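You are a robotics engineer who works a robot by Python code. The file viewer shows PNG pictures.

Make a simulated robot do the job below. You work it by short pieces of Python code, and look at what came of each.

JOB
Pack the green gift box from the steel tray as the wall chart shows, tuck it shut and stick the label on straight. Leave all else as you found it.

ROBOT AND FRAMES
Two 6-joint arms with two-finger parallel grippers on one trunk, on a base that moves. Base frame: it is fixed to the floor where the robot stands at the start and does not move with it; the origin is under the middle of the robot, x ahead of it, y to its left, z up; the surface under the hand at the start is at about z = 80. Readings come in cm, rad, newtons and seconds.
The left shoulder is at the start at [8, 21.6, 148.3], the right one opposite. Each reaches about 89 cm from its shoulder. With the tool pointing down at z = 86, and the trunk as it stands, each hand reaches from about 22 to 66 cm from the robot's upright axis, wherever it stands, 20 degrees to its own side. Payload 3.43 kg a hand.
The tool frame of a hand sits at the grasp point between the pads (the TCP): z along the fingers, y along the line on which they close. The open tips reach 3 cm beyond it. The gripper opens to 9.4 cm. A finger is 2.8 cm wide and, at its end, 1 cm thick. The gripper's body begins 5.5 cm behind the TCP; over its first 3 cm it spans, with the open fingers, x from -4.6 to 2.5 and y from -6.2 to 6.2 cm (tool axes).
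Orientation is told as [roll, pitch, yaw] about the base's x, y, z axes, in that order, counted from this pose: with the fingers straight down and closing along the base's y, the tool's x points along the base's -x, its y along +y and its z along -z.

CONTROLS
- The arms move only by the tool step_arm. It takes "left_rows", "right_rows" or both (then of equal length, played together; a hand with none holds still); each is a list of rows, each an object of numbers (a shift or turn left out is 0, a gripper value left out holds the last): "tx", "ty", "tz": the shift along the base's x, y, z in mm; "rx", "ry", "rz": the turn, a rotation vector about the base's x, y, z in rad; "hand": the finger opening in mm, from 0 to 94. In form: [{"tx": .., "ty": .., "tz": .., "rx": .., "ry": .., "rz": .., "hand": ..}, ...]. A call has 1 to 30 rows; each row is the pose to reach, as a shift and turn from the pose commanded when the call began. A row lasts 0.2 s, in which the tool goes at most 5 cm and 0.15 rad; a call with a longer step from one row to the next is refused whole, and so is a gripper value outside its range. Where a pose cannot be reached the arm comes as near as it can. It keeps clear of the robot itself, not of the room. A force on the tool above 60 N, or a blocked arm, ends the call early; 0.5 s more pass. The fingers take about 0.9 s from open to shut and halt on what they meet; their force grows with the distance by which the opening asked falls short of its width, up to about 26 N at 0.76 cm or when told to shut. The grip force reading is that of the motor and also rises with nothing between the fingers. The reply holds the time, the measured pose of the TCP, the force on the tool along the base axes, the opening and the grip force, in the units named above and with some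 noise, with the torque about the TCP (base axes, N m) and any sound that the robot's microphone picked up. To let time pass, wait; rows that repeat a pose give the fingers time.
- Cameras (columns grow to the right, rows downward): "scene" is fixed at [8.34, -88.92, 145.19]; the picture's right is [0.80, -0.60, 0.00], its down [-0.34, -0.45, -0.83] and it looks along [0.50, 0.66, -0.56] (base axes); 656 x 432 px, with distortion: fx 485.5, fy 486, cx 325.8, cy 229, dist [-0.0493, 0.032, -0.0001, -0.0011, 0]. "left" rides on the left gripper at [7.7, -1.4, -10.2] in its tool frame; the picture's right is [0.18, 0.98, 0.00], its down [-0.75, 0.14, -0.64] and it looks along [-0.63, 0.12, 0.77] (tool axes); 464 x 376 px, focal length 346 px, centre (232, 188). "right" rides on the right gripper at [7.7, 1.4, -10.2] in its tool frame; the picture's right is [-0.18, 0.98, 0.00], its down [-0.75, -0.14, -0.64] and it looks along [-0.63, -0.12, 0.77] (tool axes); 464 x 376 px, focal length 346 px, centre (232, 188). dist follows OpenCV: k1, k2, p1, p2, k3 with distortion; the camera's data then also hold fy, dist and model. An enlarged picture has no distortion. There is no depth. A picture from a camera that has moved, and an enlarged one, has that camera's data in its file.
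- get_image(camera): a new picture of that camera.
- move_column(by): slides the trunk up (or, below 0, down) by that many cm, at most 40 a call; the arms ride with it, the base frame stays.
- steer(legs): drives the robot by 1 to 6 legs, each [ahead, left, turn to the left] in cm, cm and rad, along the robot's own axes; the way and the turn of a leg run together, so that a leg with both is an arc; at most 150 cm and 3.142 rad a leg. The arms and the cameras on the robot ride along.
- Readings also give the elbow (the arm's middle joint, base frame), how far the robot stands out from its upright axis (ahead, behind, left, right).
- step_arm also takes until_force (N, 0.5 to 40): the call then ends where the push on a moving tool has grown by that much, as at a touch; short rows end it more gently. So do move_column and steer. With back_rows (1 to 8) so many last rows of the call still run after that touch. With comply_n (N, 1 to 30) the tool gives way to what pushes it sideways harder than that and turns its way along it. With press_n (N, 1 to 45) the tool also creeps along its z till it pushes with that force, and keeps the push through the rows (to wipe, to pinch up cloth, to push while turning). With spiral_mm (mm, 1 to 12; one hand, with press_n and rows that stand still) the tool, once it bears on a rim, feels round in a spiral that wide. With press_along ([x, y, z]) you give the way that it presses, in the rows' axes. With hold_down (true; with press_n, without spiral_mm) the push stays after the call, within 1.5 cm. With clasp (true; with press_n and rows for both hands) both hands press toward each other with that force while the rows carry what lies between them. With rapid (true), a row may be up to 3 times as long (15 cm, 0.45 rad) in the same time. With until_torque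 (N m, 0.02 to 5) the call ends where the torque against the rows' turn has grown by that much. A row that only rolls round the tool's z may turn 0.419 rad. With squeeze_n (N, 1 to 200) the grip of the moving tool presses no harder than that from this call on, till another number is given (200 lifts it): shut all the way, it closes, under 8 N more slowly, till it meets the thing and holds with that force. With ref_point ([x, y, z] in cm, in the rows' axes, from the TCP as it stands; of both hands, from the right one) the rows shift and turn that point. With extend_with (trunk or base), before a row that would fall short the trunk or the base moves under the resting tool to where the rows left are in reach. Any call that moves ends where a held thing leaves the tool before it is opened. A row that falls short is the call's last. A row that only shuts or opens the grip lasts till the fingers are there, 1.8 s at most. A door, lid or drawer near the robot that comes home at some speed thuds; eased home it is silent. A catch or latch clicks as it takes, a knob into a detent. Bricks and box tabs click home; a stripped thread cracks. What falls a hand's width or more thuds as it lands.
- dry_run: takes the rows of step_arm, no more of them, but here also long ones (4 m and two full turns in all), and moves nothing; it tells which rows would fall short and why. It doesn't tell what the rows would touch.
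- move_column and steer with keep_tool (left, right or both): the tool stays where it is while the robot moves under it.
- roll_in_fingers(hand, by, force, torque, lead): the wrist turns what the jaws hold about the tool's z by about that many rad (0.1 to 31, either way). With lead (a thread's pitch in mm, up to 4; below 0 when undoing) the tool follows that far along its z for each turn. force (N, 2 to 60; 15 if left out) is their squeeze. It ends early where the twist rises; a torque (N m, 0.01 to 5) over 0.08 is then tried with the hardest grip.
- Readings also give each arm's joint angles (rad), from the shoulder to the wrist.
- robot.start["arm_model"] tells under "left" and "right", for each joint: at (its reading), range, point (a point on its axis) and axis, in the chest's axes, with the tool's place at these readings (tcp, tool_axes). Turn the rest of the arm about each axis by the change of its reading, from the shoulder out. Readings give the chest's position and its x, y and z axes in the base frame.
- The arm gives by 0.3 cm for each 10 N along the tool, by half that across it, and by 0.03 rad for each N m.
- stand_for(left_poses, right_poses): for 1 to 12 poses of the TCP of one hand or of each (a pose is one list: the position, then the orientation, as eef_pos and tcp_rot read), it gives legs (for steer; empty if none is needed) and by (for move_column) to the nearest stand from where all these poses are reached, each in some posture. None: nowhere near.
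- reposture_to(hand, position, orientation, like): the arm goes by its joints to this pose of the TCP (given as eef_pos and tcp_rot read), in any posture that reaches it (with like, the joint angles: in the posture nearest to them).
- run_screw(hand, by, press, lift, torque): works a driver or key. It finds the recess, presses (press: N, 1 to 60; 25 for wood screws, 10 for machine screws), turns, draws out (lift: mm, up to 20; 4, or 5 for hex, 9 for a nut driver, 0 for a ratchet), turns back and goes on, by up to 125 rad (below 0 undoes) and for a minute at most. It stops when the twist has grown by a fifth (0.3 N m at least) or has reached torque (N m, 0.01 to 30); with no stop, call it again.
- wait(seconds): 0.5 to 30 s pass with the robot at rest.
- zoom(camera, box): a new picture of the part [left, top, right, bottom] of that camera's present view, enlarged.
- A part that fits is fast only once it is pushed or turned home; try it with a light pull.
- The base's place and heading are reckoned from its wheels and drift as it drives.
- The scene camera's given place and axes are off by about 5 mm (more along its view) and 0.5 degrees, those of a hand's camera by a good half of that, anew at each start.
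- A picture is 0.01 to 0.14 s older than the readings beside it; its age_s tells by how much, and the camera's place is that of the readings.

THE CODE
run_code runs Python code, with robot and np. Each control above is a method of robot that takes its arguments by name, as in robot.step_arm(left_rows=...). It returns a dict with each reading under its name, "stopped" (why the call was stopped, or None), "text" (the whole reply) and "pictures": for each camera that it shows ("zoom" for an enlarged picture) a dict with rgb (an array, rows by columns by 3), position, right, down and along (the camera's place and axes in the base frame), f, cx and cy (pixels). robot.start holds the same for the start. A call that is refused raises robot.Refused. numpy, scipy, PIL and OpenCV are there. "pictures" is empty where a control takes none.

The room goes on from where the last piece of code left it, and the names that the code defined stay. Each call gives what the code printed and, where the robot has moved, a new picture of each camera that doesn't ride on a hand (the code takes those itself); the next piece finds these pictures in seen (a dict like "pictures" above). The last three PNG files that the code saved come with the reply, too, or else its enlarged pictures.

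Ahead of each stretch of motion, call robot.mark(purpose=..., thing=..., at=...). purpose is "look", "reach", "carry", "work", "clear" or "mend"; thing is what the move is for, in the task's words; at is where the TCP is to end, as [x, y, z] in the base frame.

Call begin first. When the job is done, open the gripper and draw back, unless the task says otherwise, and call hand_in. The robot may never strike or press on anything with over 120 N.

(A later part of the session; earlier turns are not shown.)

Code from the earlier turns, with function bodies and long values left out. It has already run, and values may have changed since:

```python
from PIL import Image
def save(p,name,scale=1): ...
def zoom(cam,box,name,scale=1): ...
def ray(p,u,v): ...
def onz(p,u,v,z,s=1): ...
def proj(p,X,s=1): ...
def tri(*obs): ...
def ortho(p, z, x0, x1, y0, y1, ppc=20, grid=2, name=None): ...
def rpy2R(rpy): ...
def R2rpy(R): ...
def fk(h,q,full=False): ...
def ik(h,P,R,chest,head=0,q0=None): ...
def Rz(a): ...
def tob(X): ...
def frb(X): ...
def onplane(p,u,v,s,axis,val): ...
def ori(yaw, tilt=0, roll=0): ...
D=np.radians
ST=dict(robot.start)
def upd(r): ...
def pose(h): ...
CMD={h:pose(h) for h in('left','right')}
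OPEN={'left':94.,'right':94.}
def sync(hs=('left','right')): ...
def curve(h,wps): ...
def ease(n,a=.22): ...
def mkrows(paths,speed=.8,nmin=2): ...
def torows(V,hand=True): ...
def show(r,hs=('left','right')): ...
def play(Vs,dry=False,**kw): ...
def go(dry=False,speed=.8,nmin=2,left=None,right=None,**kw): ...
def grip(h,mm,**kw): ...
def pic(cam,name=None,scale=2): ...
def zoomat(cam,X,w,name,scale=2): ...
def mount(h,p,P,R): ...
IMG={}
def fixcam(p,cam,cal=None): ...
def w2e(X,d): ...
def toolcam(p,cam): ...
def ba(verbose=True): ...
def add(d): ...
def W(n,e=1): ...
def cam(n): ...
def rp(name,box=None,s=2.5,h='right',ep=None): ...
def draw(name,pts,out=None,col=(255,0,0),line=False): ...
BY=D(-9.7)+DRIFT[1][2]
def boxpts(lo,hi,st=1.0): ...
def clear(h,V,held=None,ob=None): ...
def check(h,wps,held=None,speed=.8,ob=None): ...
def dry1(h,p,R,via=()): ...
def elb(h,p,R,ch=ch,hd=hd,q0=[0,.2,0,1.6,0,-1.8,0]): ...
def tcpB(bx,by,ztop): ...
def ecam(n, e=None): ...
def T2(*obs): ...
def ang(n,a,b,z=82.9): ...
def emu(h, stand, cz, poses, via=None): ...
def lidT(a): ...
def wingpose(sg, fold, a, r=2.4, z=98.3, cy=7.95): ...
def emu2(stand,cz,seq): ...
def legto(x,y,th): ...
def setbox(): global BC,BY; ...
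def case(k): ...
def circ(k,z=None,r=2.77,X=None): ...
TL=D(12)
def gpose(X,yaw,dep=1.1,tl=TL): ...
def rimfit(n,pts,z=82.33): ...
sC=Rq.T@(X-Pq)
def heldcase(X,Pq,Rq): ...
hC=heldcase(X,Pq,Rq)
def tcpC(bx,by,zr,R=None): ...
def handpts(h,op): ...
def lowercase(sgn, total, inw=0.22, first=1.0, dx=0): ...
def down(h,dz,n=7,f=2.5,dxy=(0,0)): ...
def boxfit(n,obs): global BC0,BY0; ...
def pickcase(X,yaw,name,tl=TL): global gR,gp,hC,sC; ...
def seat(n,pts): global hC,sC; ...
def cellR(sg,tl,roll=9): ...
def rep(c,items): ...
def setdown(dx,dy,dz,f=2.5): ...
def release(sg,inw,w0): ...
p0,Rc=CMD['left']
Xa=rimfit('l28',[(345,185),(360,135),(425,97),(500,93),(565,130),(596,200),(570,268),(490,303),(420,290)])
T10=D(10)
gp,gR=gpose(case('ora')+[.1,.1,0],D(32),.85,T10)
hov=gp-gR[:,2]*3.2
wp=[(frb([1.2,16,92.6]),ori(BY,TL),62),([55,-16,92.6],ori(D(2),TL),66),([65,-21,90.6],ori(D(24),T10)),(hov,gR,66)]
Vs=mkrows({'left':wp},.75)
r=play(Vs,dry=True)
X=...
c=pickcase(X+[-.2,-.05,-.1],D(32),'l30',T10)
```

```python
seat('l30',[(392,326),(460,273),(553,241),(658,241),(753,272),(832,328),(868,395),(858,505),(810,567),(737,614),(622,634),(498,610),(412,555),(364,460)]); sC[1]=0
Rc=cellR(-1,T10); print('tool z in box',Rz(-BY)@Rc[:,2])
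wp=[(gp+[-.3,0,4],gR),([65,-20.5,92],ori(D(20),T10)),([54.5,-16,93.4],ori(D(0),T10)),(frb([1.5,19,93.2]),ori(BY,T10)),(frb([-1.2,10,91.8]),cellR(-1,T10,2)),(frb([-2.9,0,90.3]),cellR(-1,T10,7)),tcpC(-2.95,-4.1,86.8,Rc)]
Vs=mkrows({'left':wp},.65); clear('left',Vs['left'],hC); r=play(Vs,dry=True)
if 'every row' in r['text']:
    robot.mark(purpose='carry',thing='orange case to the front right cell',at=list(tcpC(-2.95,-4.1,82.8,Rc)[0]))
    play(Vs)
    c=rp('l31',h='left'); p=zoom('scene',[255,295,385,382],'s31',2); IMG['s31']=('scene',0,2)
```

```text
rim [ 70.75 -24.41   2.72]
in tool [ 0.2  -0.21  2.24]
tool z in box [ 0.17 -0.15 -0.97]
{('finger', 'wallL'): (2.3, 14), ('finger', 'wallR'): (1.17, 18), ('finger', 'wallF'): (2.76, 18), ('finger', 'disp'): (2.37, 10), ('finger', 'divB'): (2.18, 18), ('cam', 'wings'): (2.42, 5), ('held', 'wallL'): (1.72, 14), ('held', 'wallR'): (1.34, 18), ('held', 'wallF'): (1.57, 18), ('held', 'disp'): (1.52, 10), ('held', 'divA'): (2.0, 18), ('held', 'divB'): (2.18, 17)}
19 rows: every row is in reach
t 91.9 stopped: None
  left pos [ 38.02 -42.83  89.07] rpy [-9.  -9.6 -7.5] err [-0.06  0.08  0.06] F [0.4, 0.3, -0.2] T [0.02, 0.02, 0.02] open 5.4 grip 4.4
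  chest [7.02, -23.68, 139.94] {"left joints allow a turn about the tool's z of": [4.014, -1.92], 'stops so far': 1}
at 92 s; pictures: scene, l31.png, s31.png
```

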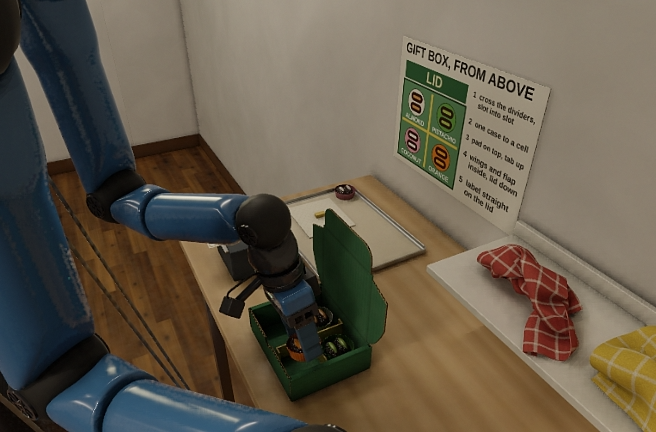

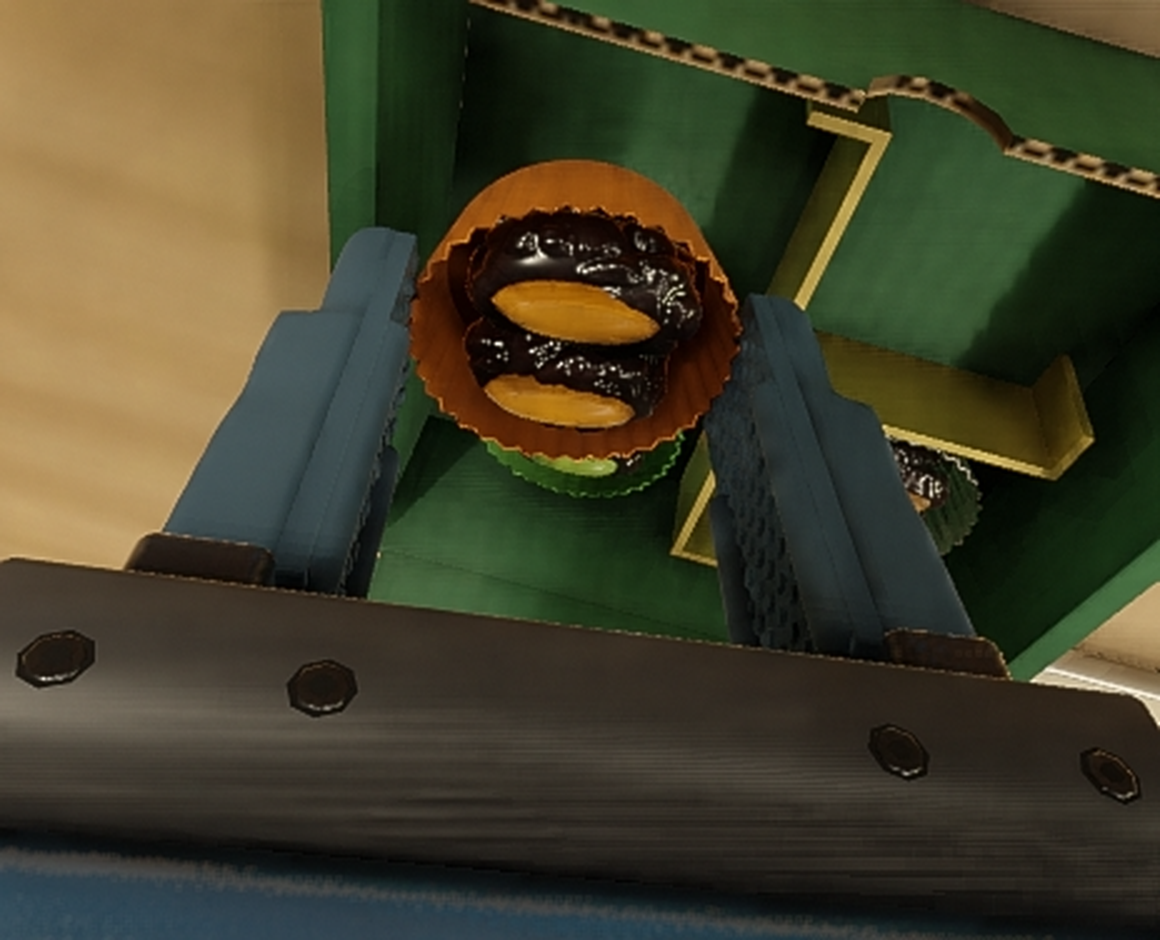

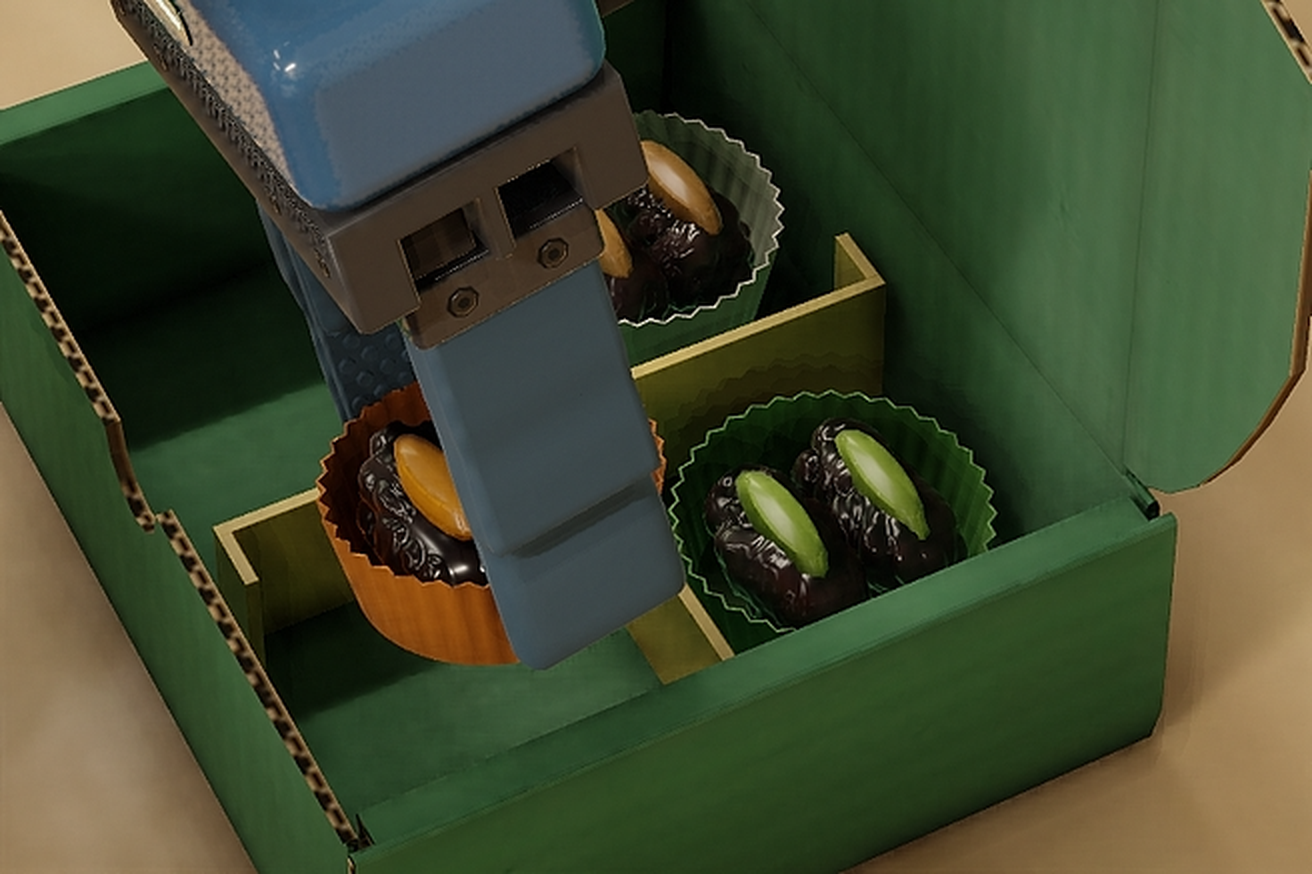

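```python
rep(c,[('R in a',(376,2),85.2),('R in b',(376,224),85.2),('B a',(879,145),83.1),('B b',(800,303),83.1),('B back',(676,550),83.1),('B foot',(808,124),83.1),('A l',(1056,480),83.1),('A mid',(890,435),83.1),('front in',(600,42),85.2)])
```

```text
R in a [-6.83 -8.05 85.2 ]
R in b [-3.09 -8.03 85.2 ]
B a [-5.83  0.02 83.1 ]
B b [-2.37 -0.03 83.1 ]
B back [ 6.44 -0.16 83.1 ]
B foot [-5.85 -1.24 83.1 ]
A l [ 0.38  7.04 83.1 ]
A mid [ 0.37  3.14 83.1 ]
front in [-7.13 -4.79 85.2 ]
case [-3.04 -4.03 86.86] cmd case [-2.95 -4.1  86.8 ]
at 92 s; pictures: none, as the robot has not moved
```

```python
setdown(0,0.03,4.08)
c=rp('l32',h='left'); p=zoom('scene',[255,295,385,382],'s32',2); IMG['s32']=('scene',0,2)
```

```text
t 94.3 stopped: None
  left pos [ 38.12 -42.82  85.12] rpy [-9.  -9.6 -7.5] err [0.03 0.06 0.19] F [-0.2, -1.0, 0.5] T [0.01, 0.0, 0.03] open 5.4 grip 3.9
  chest [7.02, -23.67, 139.94] {"left joints allow a turn about the tool's z of": [4.014, -1.92], 'stops so far': 1}
case [-2.94 -4.   82.91]
at 94 s; pictures: scene, l32.png, s32.png
```

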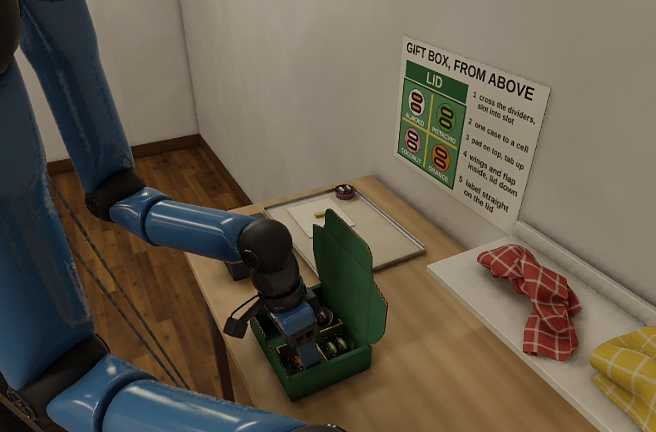

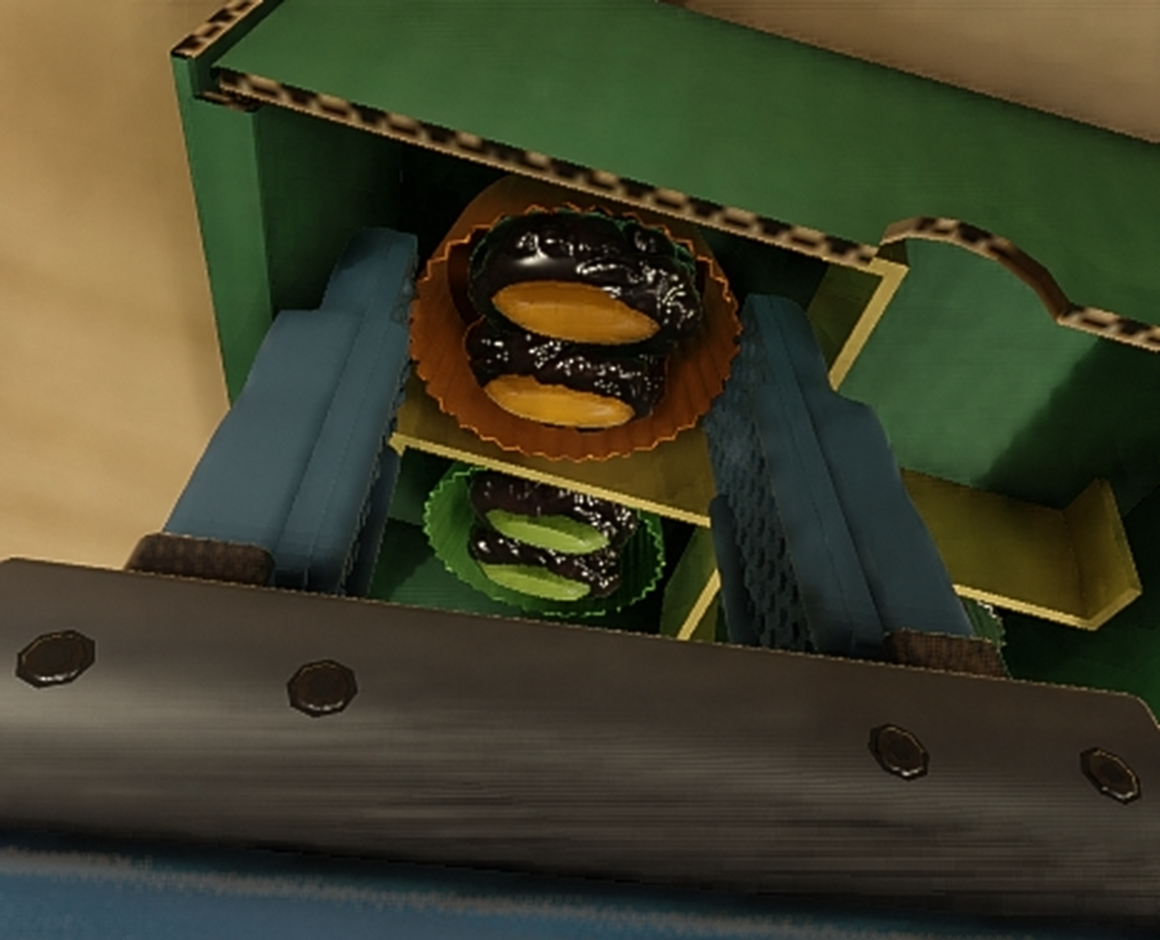

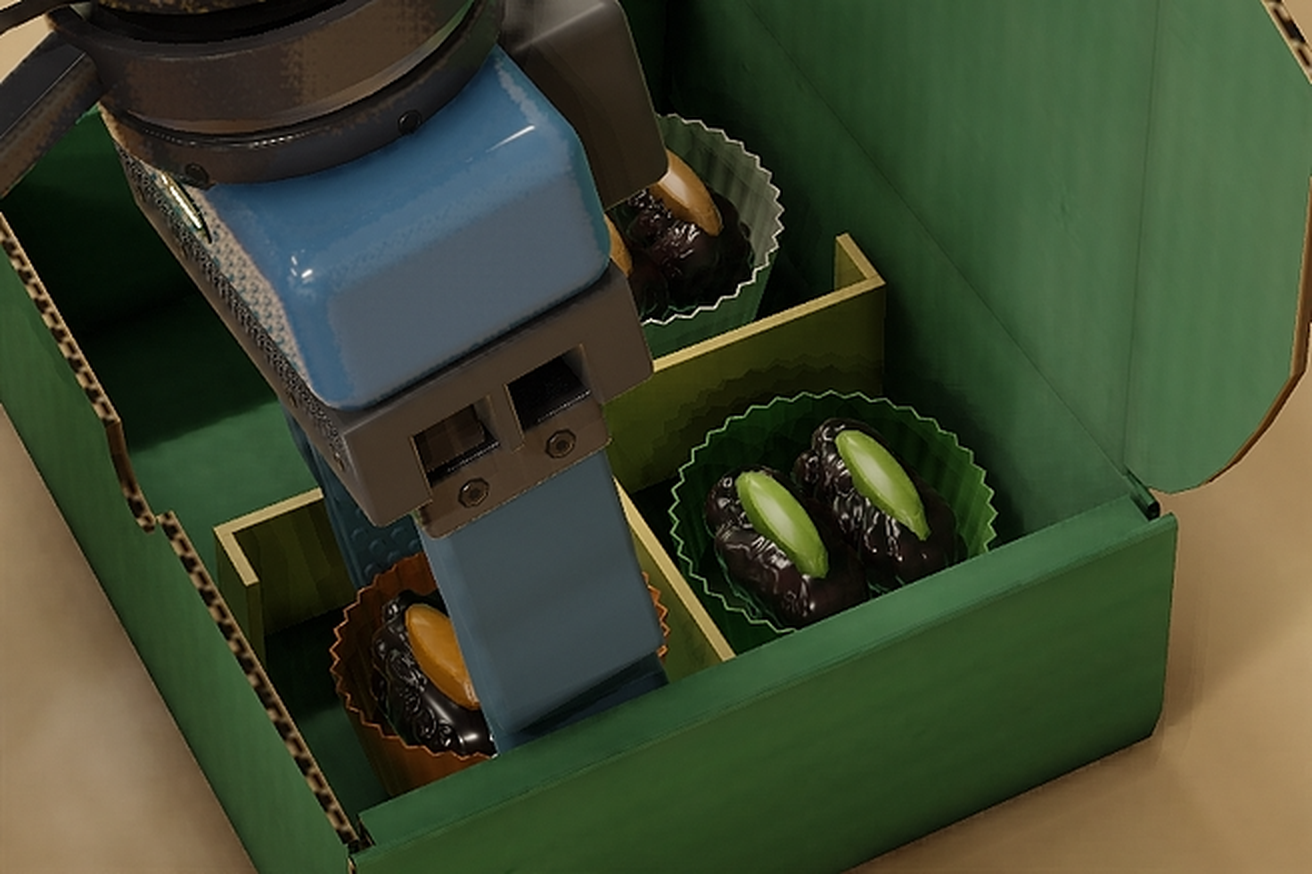

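```python
robot.mark(purpose='clear',thing='orange case',at=list(frb([-2.5,-1,90.3])))
release(-1,.0,54)
p0,Rc=CMD['left']
go(left=[(p0+[0,0,2.2],Rc),(p0+Rz(BY)@[0,.4,4.2],Rc),(frb([-2.5,-1,90.3]),cellR(-1,T10,5))],speed=.45,squeeze_n=200)
c=rp('l33',h='left'); p=zoom('scene',[240,265,380,402],'s33',2); IMG['s33']=('scene',0,2)
Xc=case('coc')
ims=[]
for n in ('l2a','r2b','lz2','tray'):
    ims.append(np.array(ortho(ecam(n),81.3,74,86,-8,4,40,1)))
Image.fromarray(np.vstack([np.hstack(ims[:2]),np.hstack(ims[2:])])).save('corner.png'); print(Xc)
```

```text
t 95.0 stopped: None
  left pos [ 38.13 -42.82  85.15] rpy [-9.  -9.6 -7.5] err [0.04 0.06 0.22] F [0.6, -0.2, -0.3] T [0.0, -0.01, -0.02] open 5.8 grip 0.0
  chest [7.02, -23.67, 139.94] {'left_mean force': [-0.11, 0.17, 0.08], 'right_mean force': [0.08, 0.04, -0.15], "left joints allow a turn about the tool's z of": [4.014, -1.92], 'stops so far': 1}
t 96.2 stopped: None
  left pos [ 39.18 -40.07  90.53] rpy [-5.3 -9.7 -8.1] err [0.04 0.22 0.23] F [0.4, -0.3, -0.2] T [-0.02, -0.02, -0.01] open 5.8 grip 0.2
  chest [7.04, -23.67, 139.94] {"left joints allow a turn about the tool's z of": [3.84, -1.92], 'stops so far': 1}
[79.86 -2.95 82.34]
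at 96 s; pictures: scene, l33.png, s33.png, corner.png
```

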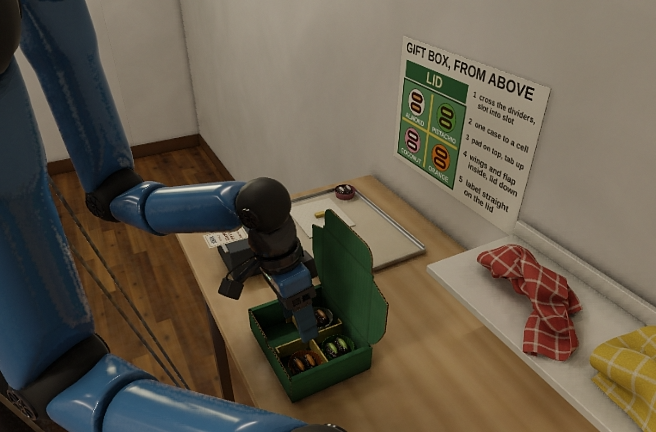

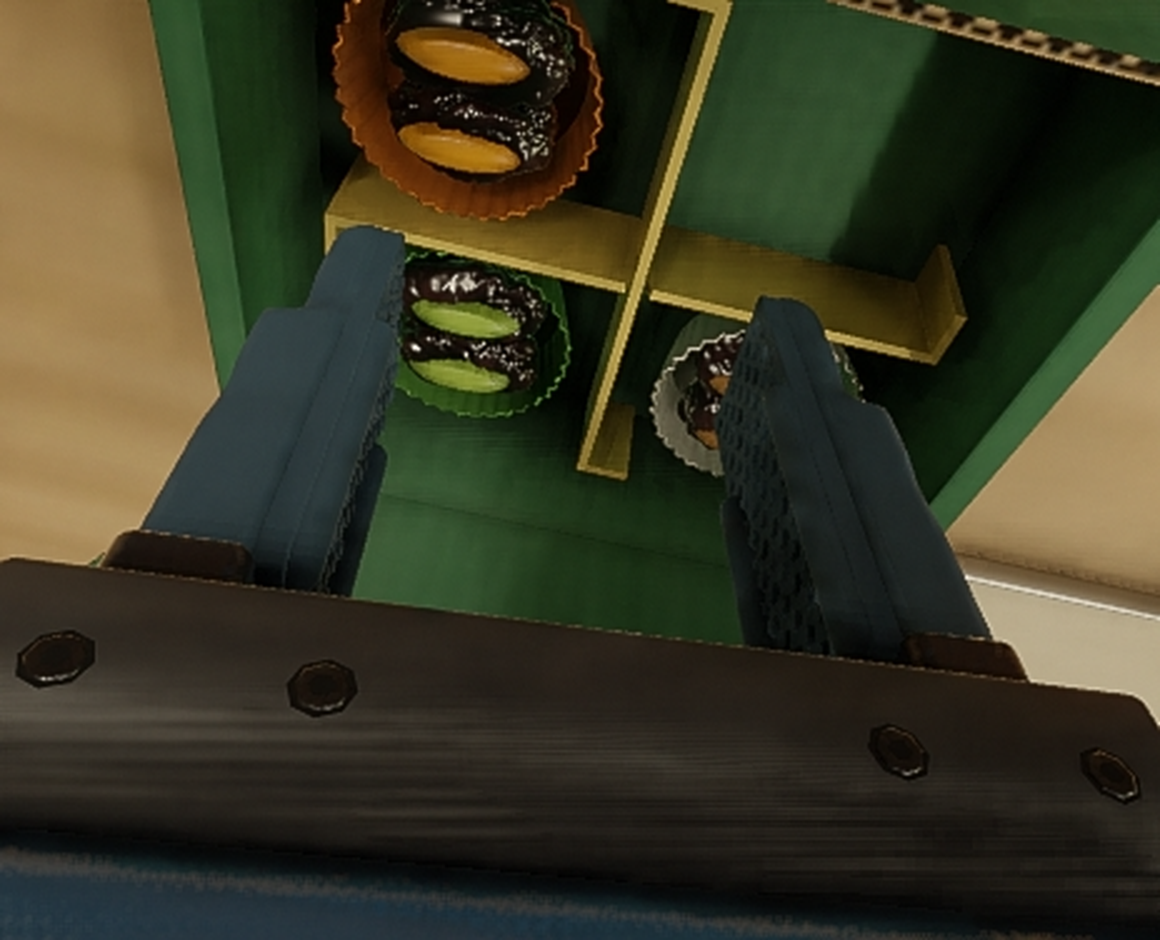

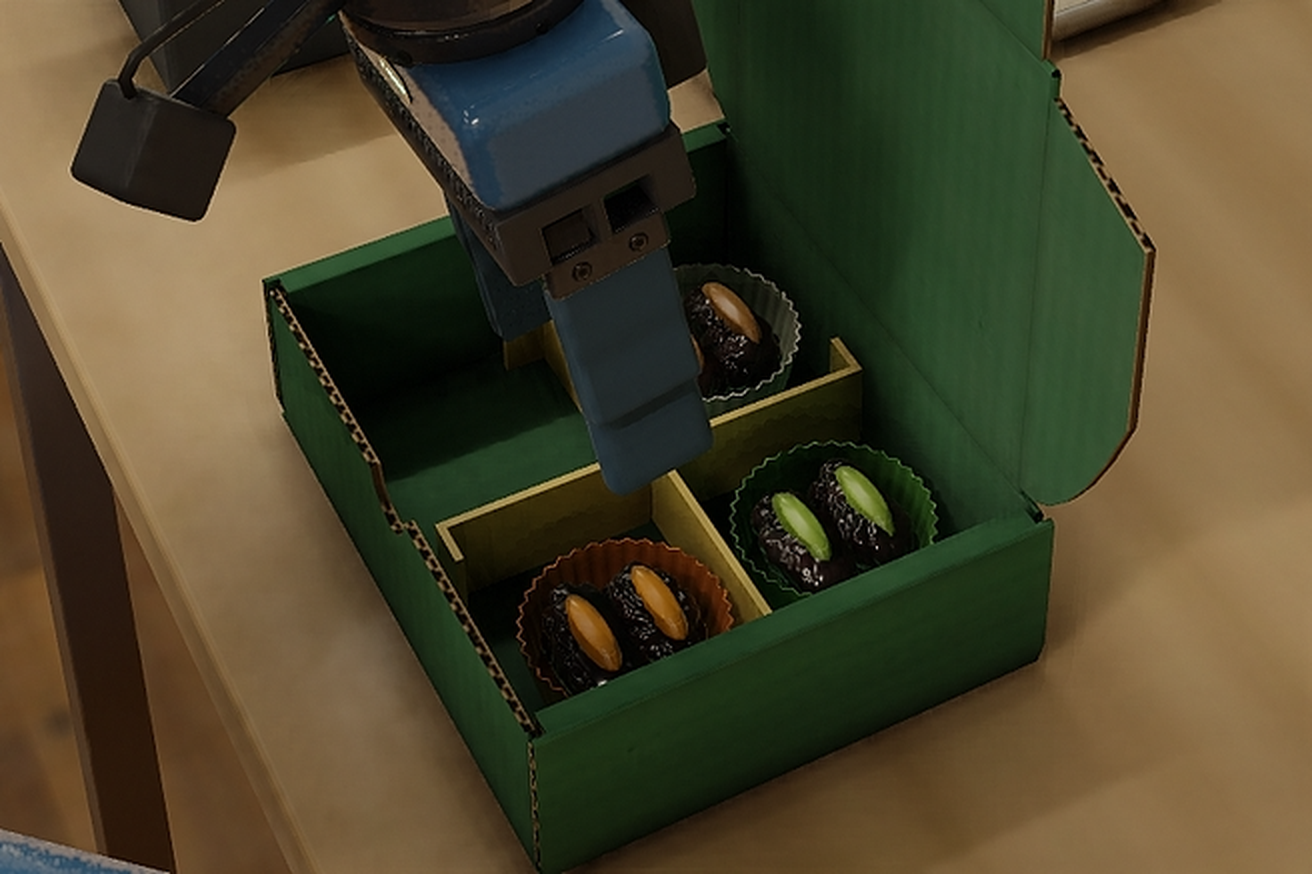

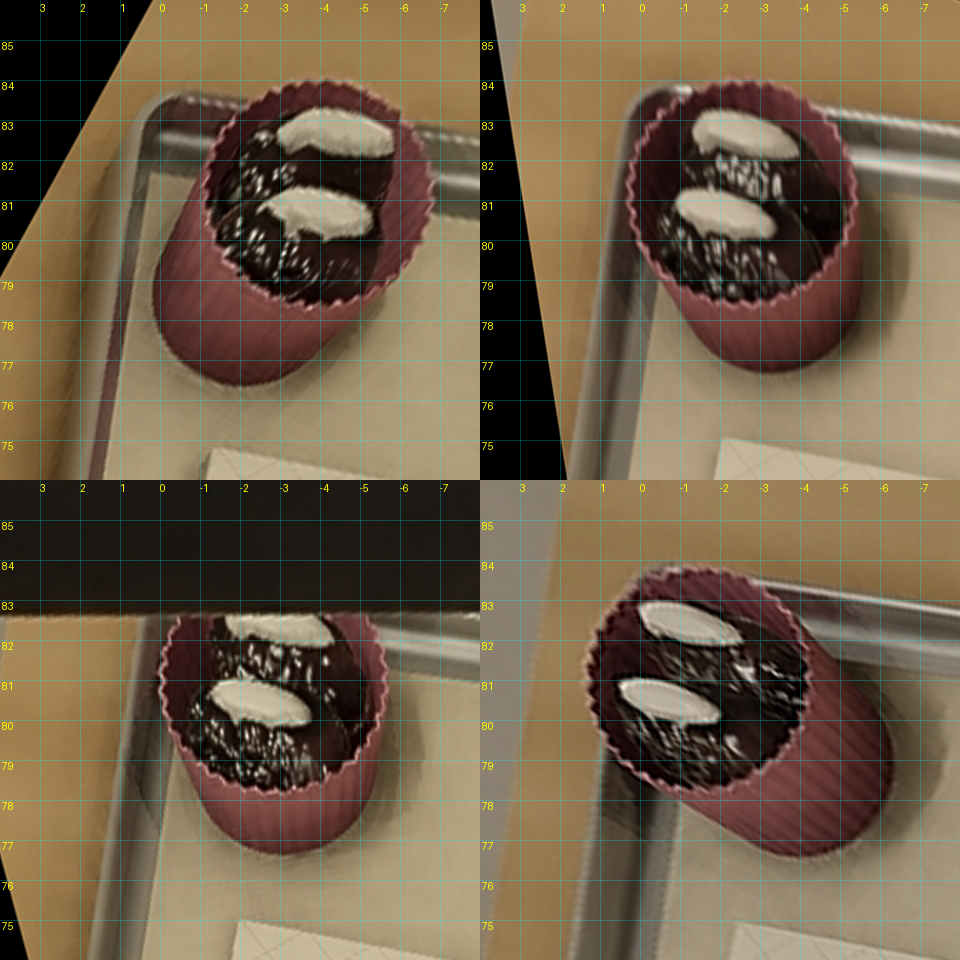

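```python
boxfit('s33',{'FRtop':(536,742),'FLtop':(263,281),'BRtop':(1054,524),'BRbot':(1042,658)})
rep(c,[('R in a',(192,2),85.2),('R in b',(245,335),85.2),('L in a',(1158,205),85.2),('L in b',(930,505),85.2),('B a',(720,15),83.1),('cross',(636,290),83.1),('B back',(582,467),83.1),('A r',(326,213),83.1),('A l',(937,366),83.1)])
T3=D(3)
gp,gR=gpose(case('coc')+[.2,.2,0],D(-10),.8,T3); hov=gp+[0,0,3]
wp=[(frb([-1,9,91.8]),ori(BY,T10)),(frb([1.2,19,92.6]),ori(BY,T10),62),([60,-11,92],ori(D(-10),D(8)),66),([74,-4.5,89.5],gR),(hov,gR,66)]
Vs=mkrows({'left':wp},.8); clear('left',Vs['left']); r=play(Vs,dry=True); print(ik('left',gp,gR,np.array(ST['chest position']),ST['robot x, y, heading'][2]))
if 'every row' in r['text']:
    robot.mark(purpose='reach',thing='coconut case',at=list(gp))
    play(Vs); c=rp('l34',[70,0,370,243],h='left'); draw('l34',circ('coc'))
```

```text
moved [-0.07 -0.47] 0.79 res 0.04
box [ 41.7  -39.89   0.  ] -8.638664892430931
R in a [-4.87 -8.09 85.2 ]
R in b [ 2.15 -8.04 85.2 ]
L in a [-5.34  7.92 85.2 ]
L in b [ 2.8   8.09 85.2 ]
B a [-5.8   0.26 83.1 ]
cross [ 0.21  0.18 83.1 ]
B back [ 6.47  0.09 83.1 ]
A r [ 0.04 -6.82 83.1 ]
A l [ 0.41  7.37 83.1 ]
case [-2.29 -0.76 88.3 ] cmd case [-2.28 -0.98 88.07]
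{('finger', 'wallL'): (2.56, 2), ('finger', 'disp'): (1.68, 7)}
17 rows: every row is in reach
(array([ 0.38,  0.75,  0.  ,  0.59,  0.01, -1.29, -0.23]), np.float64(2.2474912820691777e-14), np.float64(0.5530278879677603))
t 100.1 stopped: None
  left pos [80.09 -2.53 87.61] rpy [  0.3  -2.8 -10.3] err [0.14 0.2  0.07] F [-0.5, 1.1, 0.5] T [0.01, -0.01, -0.02] open 6.6 grip 0.0
  chest [7.05, -23.66, 139.94] {"left joints allow a turn about the tool's z of": [2.618, -3.142], 'stops so far': 1}
at 100 s; pictures: scene, l34.png
```

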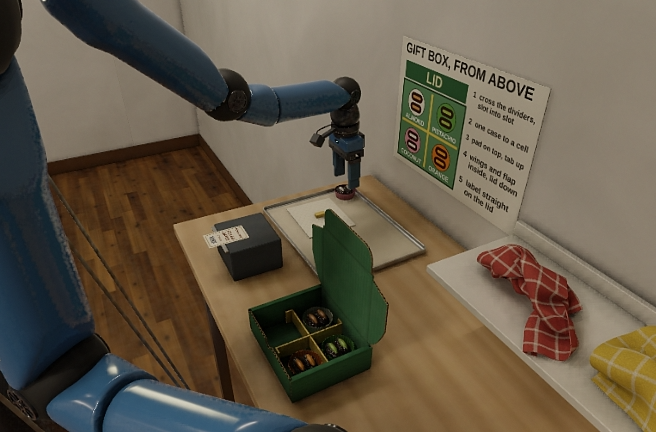

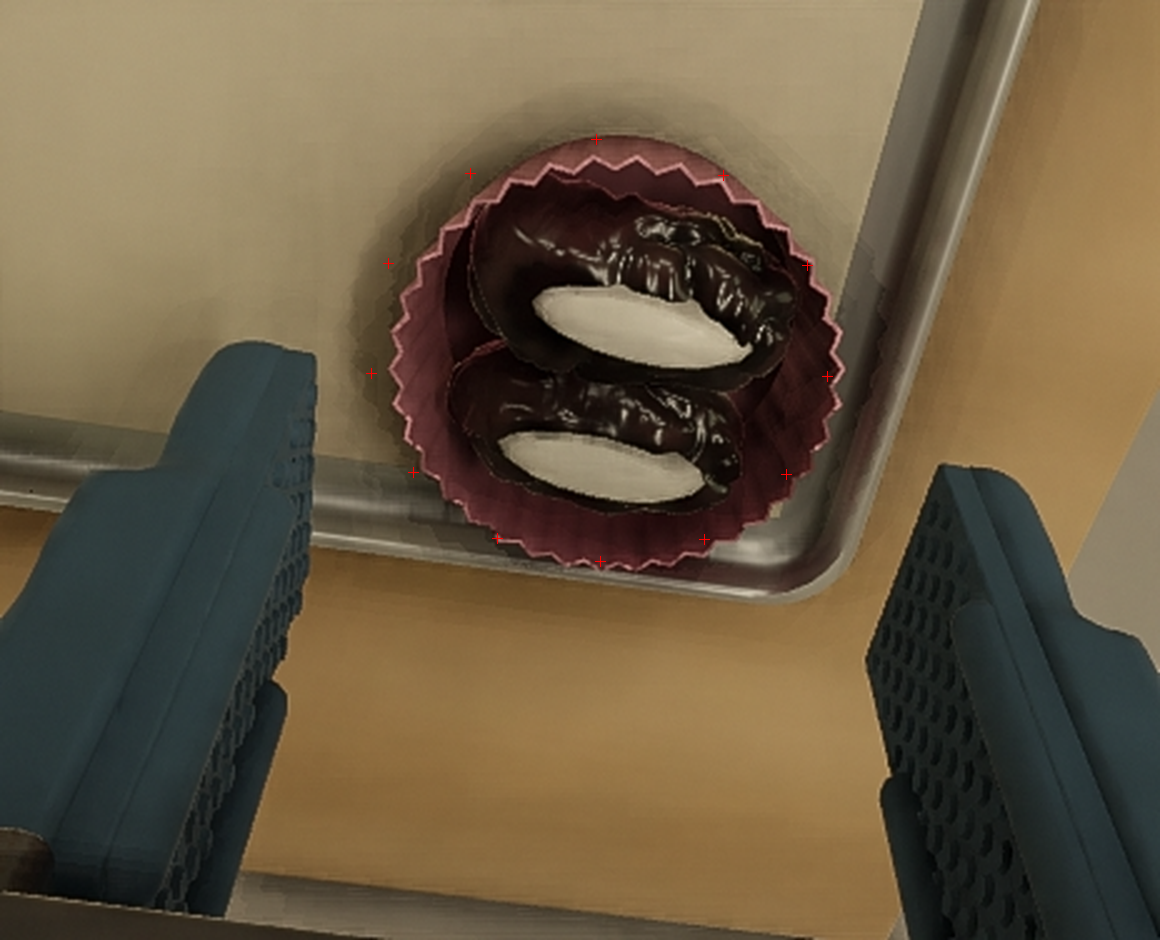

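```python
X=rimfit('l34',[(388,370),(400,297),(473,198),(595,156),(722,179),(815,258),(845,372),(828,445),(745,540),(627,570),(497,541),(403,443)]); print(X-case('coc'))
gp,gR=gpose(X+[-.15,-.17,-.1],D(-10),.8,T3)
d=gp-CMD['left'][0]
V=np.array([np.r_[d[:2]*min(1,t*2.5),d[2]*t,0,0,0,62] for t in np.linspace(0,1,9)[1:]])
r=play({'left':V},until_force=2.5)
c=rp('l35',[70,20,370,263],h='left'); p=zoomat('scene',[80,-3,83],60,'s35')
```

```text
rim [80.03 -2.74  2.79]
[ 0.17  0.21 -0.01]
t 102.0 stopped: None
  left pos [79.87 -2.7  84.56] rpy [  0.3  -2.8 -10.3] err [0.1  0.19 0.13] F [-0.2, 0.2, 0.0] T [0.04, 0.02, -0.02] open 6.19 grip 0.1
  chest [7.05, -23.66, 139.94] {"left joints allow a turn about the tool's z of": [2.618, -3.142], 'stops so far': 1}
at 102 s; pictures: scene, l35.png, s35.png
```

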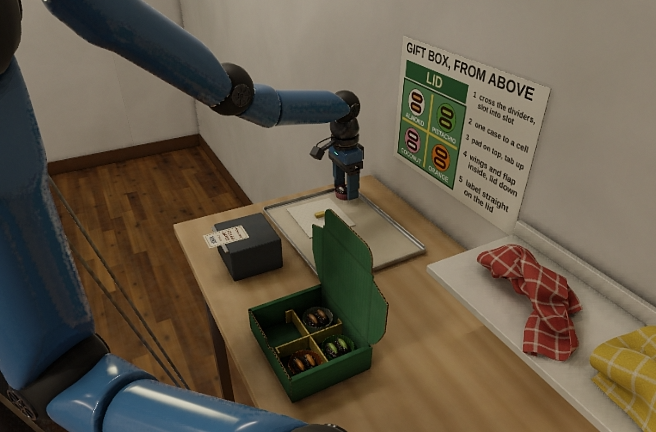

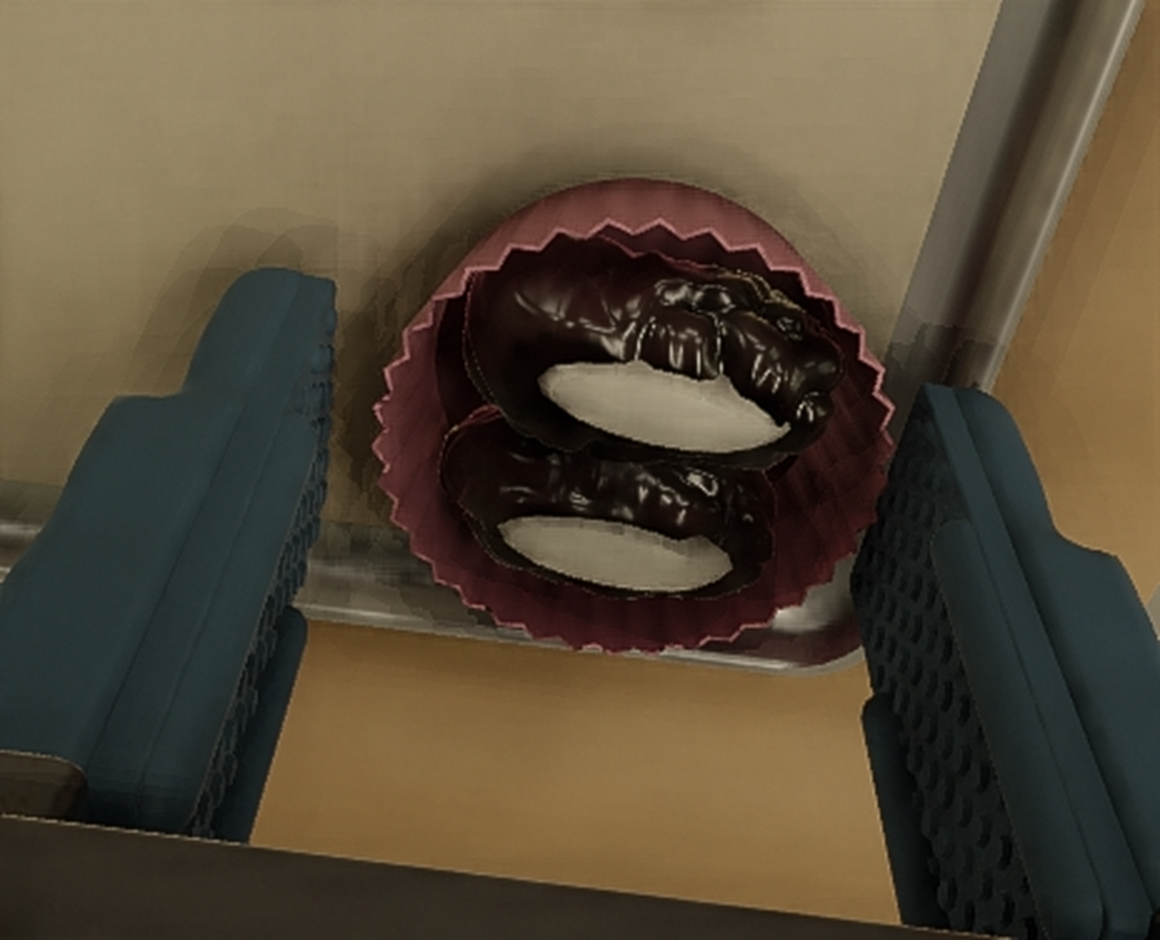

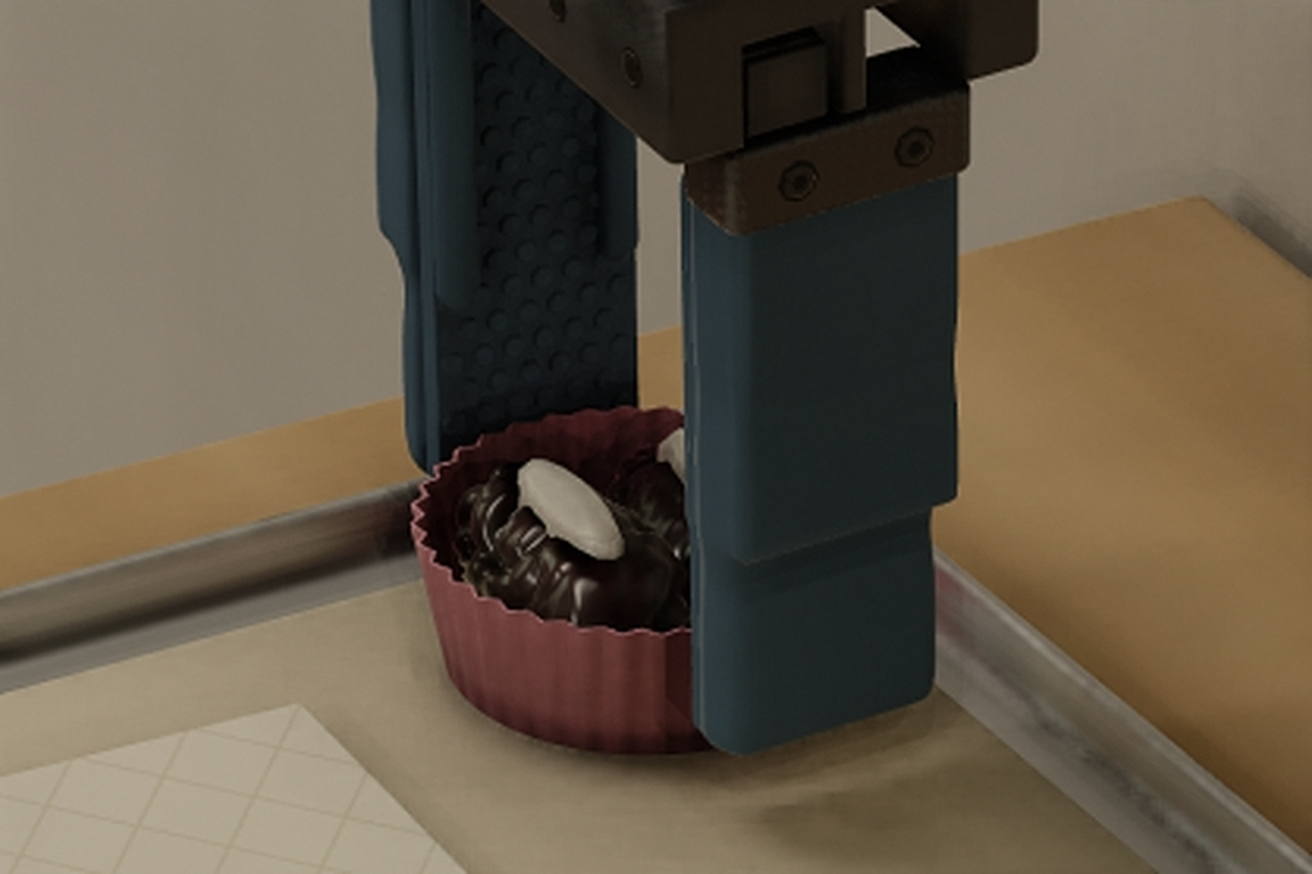

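```python
grip('left',0,squeeze_n=5)
c=rp('l36',[70,20,370,263],h='left')
```

```text
t 103.6 stopped: None
  left pos [79.92 -2.71 84.54] rpy [  0.3  -2.7 -10.3] err [0.15 0.18 0.11] F [-0.2, -0.4, -0.3] T [0.03, -0.02, -0.02] open 5.34 grip 5.1
  chest [7.04, -23.66, 139.94] {'left_mean force': [0.1, 0.09, 0.25], 'right_mean force': [-0.03, -0.1, -0.13], "left joints allow a turn about the tool's z of": [2.618, -3.142], 'stops so far': 1}
at 104 s; pictures: scene, l36.png
```

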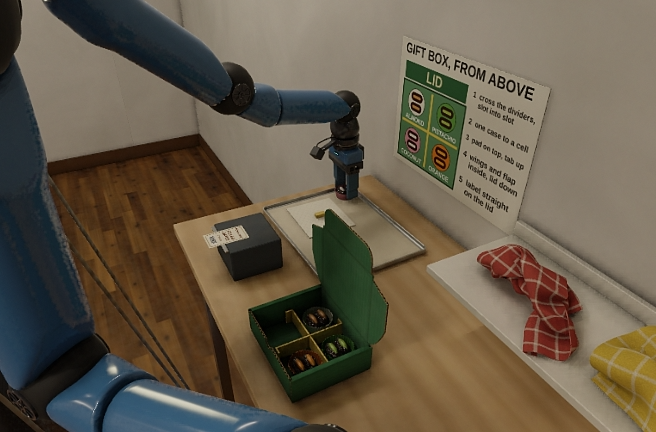

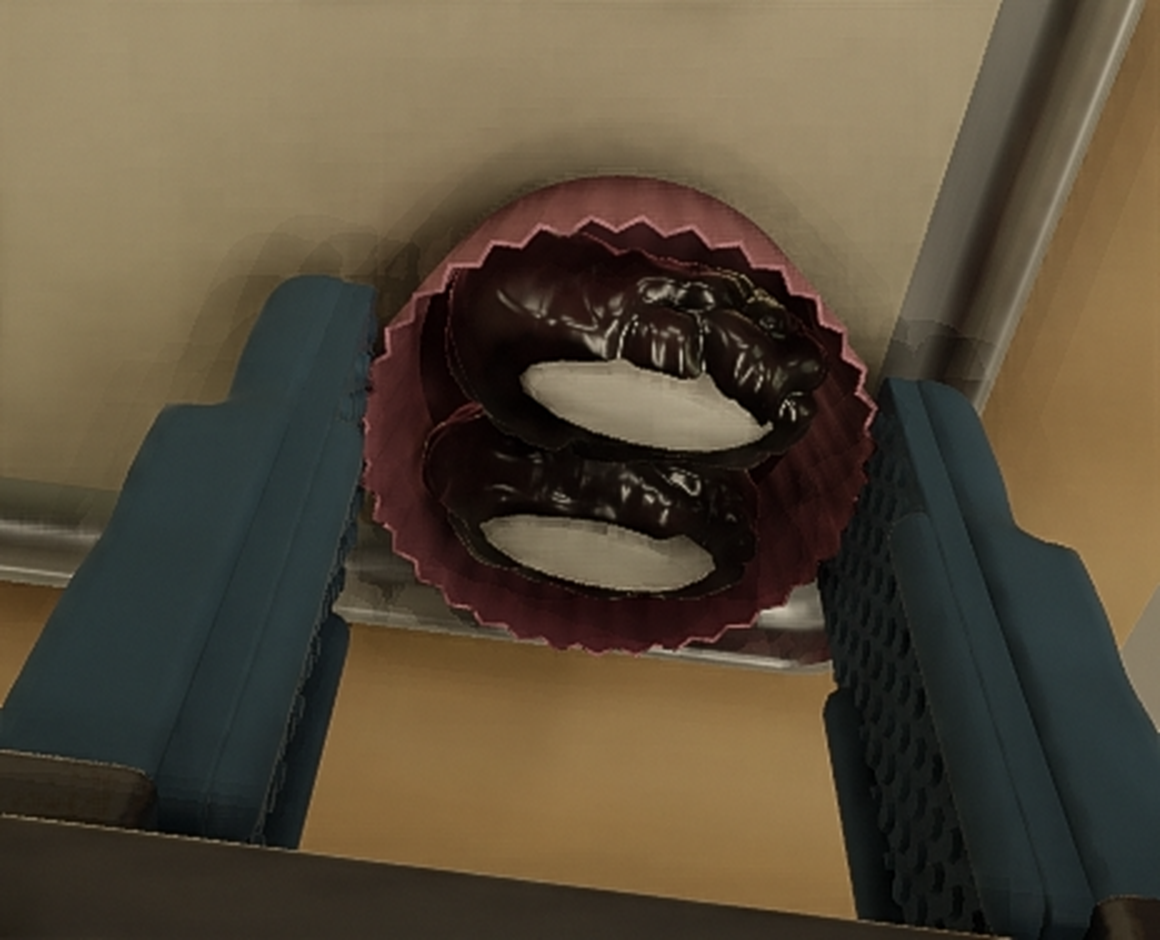

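```python
seat('l36',[(385,327),(445,264),(541,224),(641,218),(741,243),(818,296),(865,365),(868,470),(820,570),(755,622),(640,651),(515,638),(412,575),(362,460)]); sC[1]=0
Rc=cellR(1,T3,8)
wp=[(gp+[-.3,-.1,4],gR),([70,-7.5,91.8],ori(D(-10),D(4))),([56,-14,93.2],ori(D(-10),D(5))),(frb([1.0,20,93]),ori(BY,D(5))),(frb([-2,11,91.3]),cellR(1,D(4),4)),tcpC(-3.0,4.15,86.8,Rc)]
Vs=mkrows({'left':wp},.65); clear('left',Vs['left'],hC); r=play(Vs,dry=True)
if 'every row' in r['text']:
    robot.mark(purpose='carry',thing='coconut case to the front left cell',at=list(tcpC(-3,4.15,82.8,Rc)[0]))
    play(Vs)
    c=rp('l37',h='left'); p=zoom('scene',[245,280,375,367],'s37',2); IMG['s37']=('scene',0,2)
```

```text
rim [79.75 -2.93  2.73]
in tool [ 0.23 -0.26  2.2 ]
{('finger', 'wallL'): (1.19, 20), ('finger', 'wallF'): (2.68, 20), ('finger', 'disp'): (2.18, 14), ('finger', 'divA'): (2.92, 20), ('finger', 'divB'): (2.33, 20), ('held', 'wallL'): (0.49, 19), ('held', 'wallF'): (1.51, 20), ('held', 'disp'): (1.26, 13), ('held', 'divA'): (1.98, 20), ('held', 'divB'): (2.26, 20)}
21 rows: every row is in reach
t 108.2 stopped: None
  left pos [ 39.36 -35.71  89.11] rpy [ 8.  -2.9 -9.1] err [-0.07 -0.05  0.12] F [0.6, 0.6, -0.8] T [0.03, 0.0, -0.03] open 5.34 grip 5.5
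  chest [7.02, -23.69, 139.94] {"left joints allow a turn about the tool's z of": [3.84, -2.094], 'stops so far': 1}
at 108 s; pictures: scene, l37.png, s37.png
```

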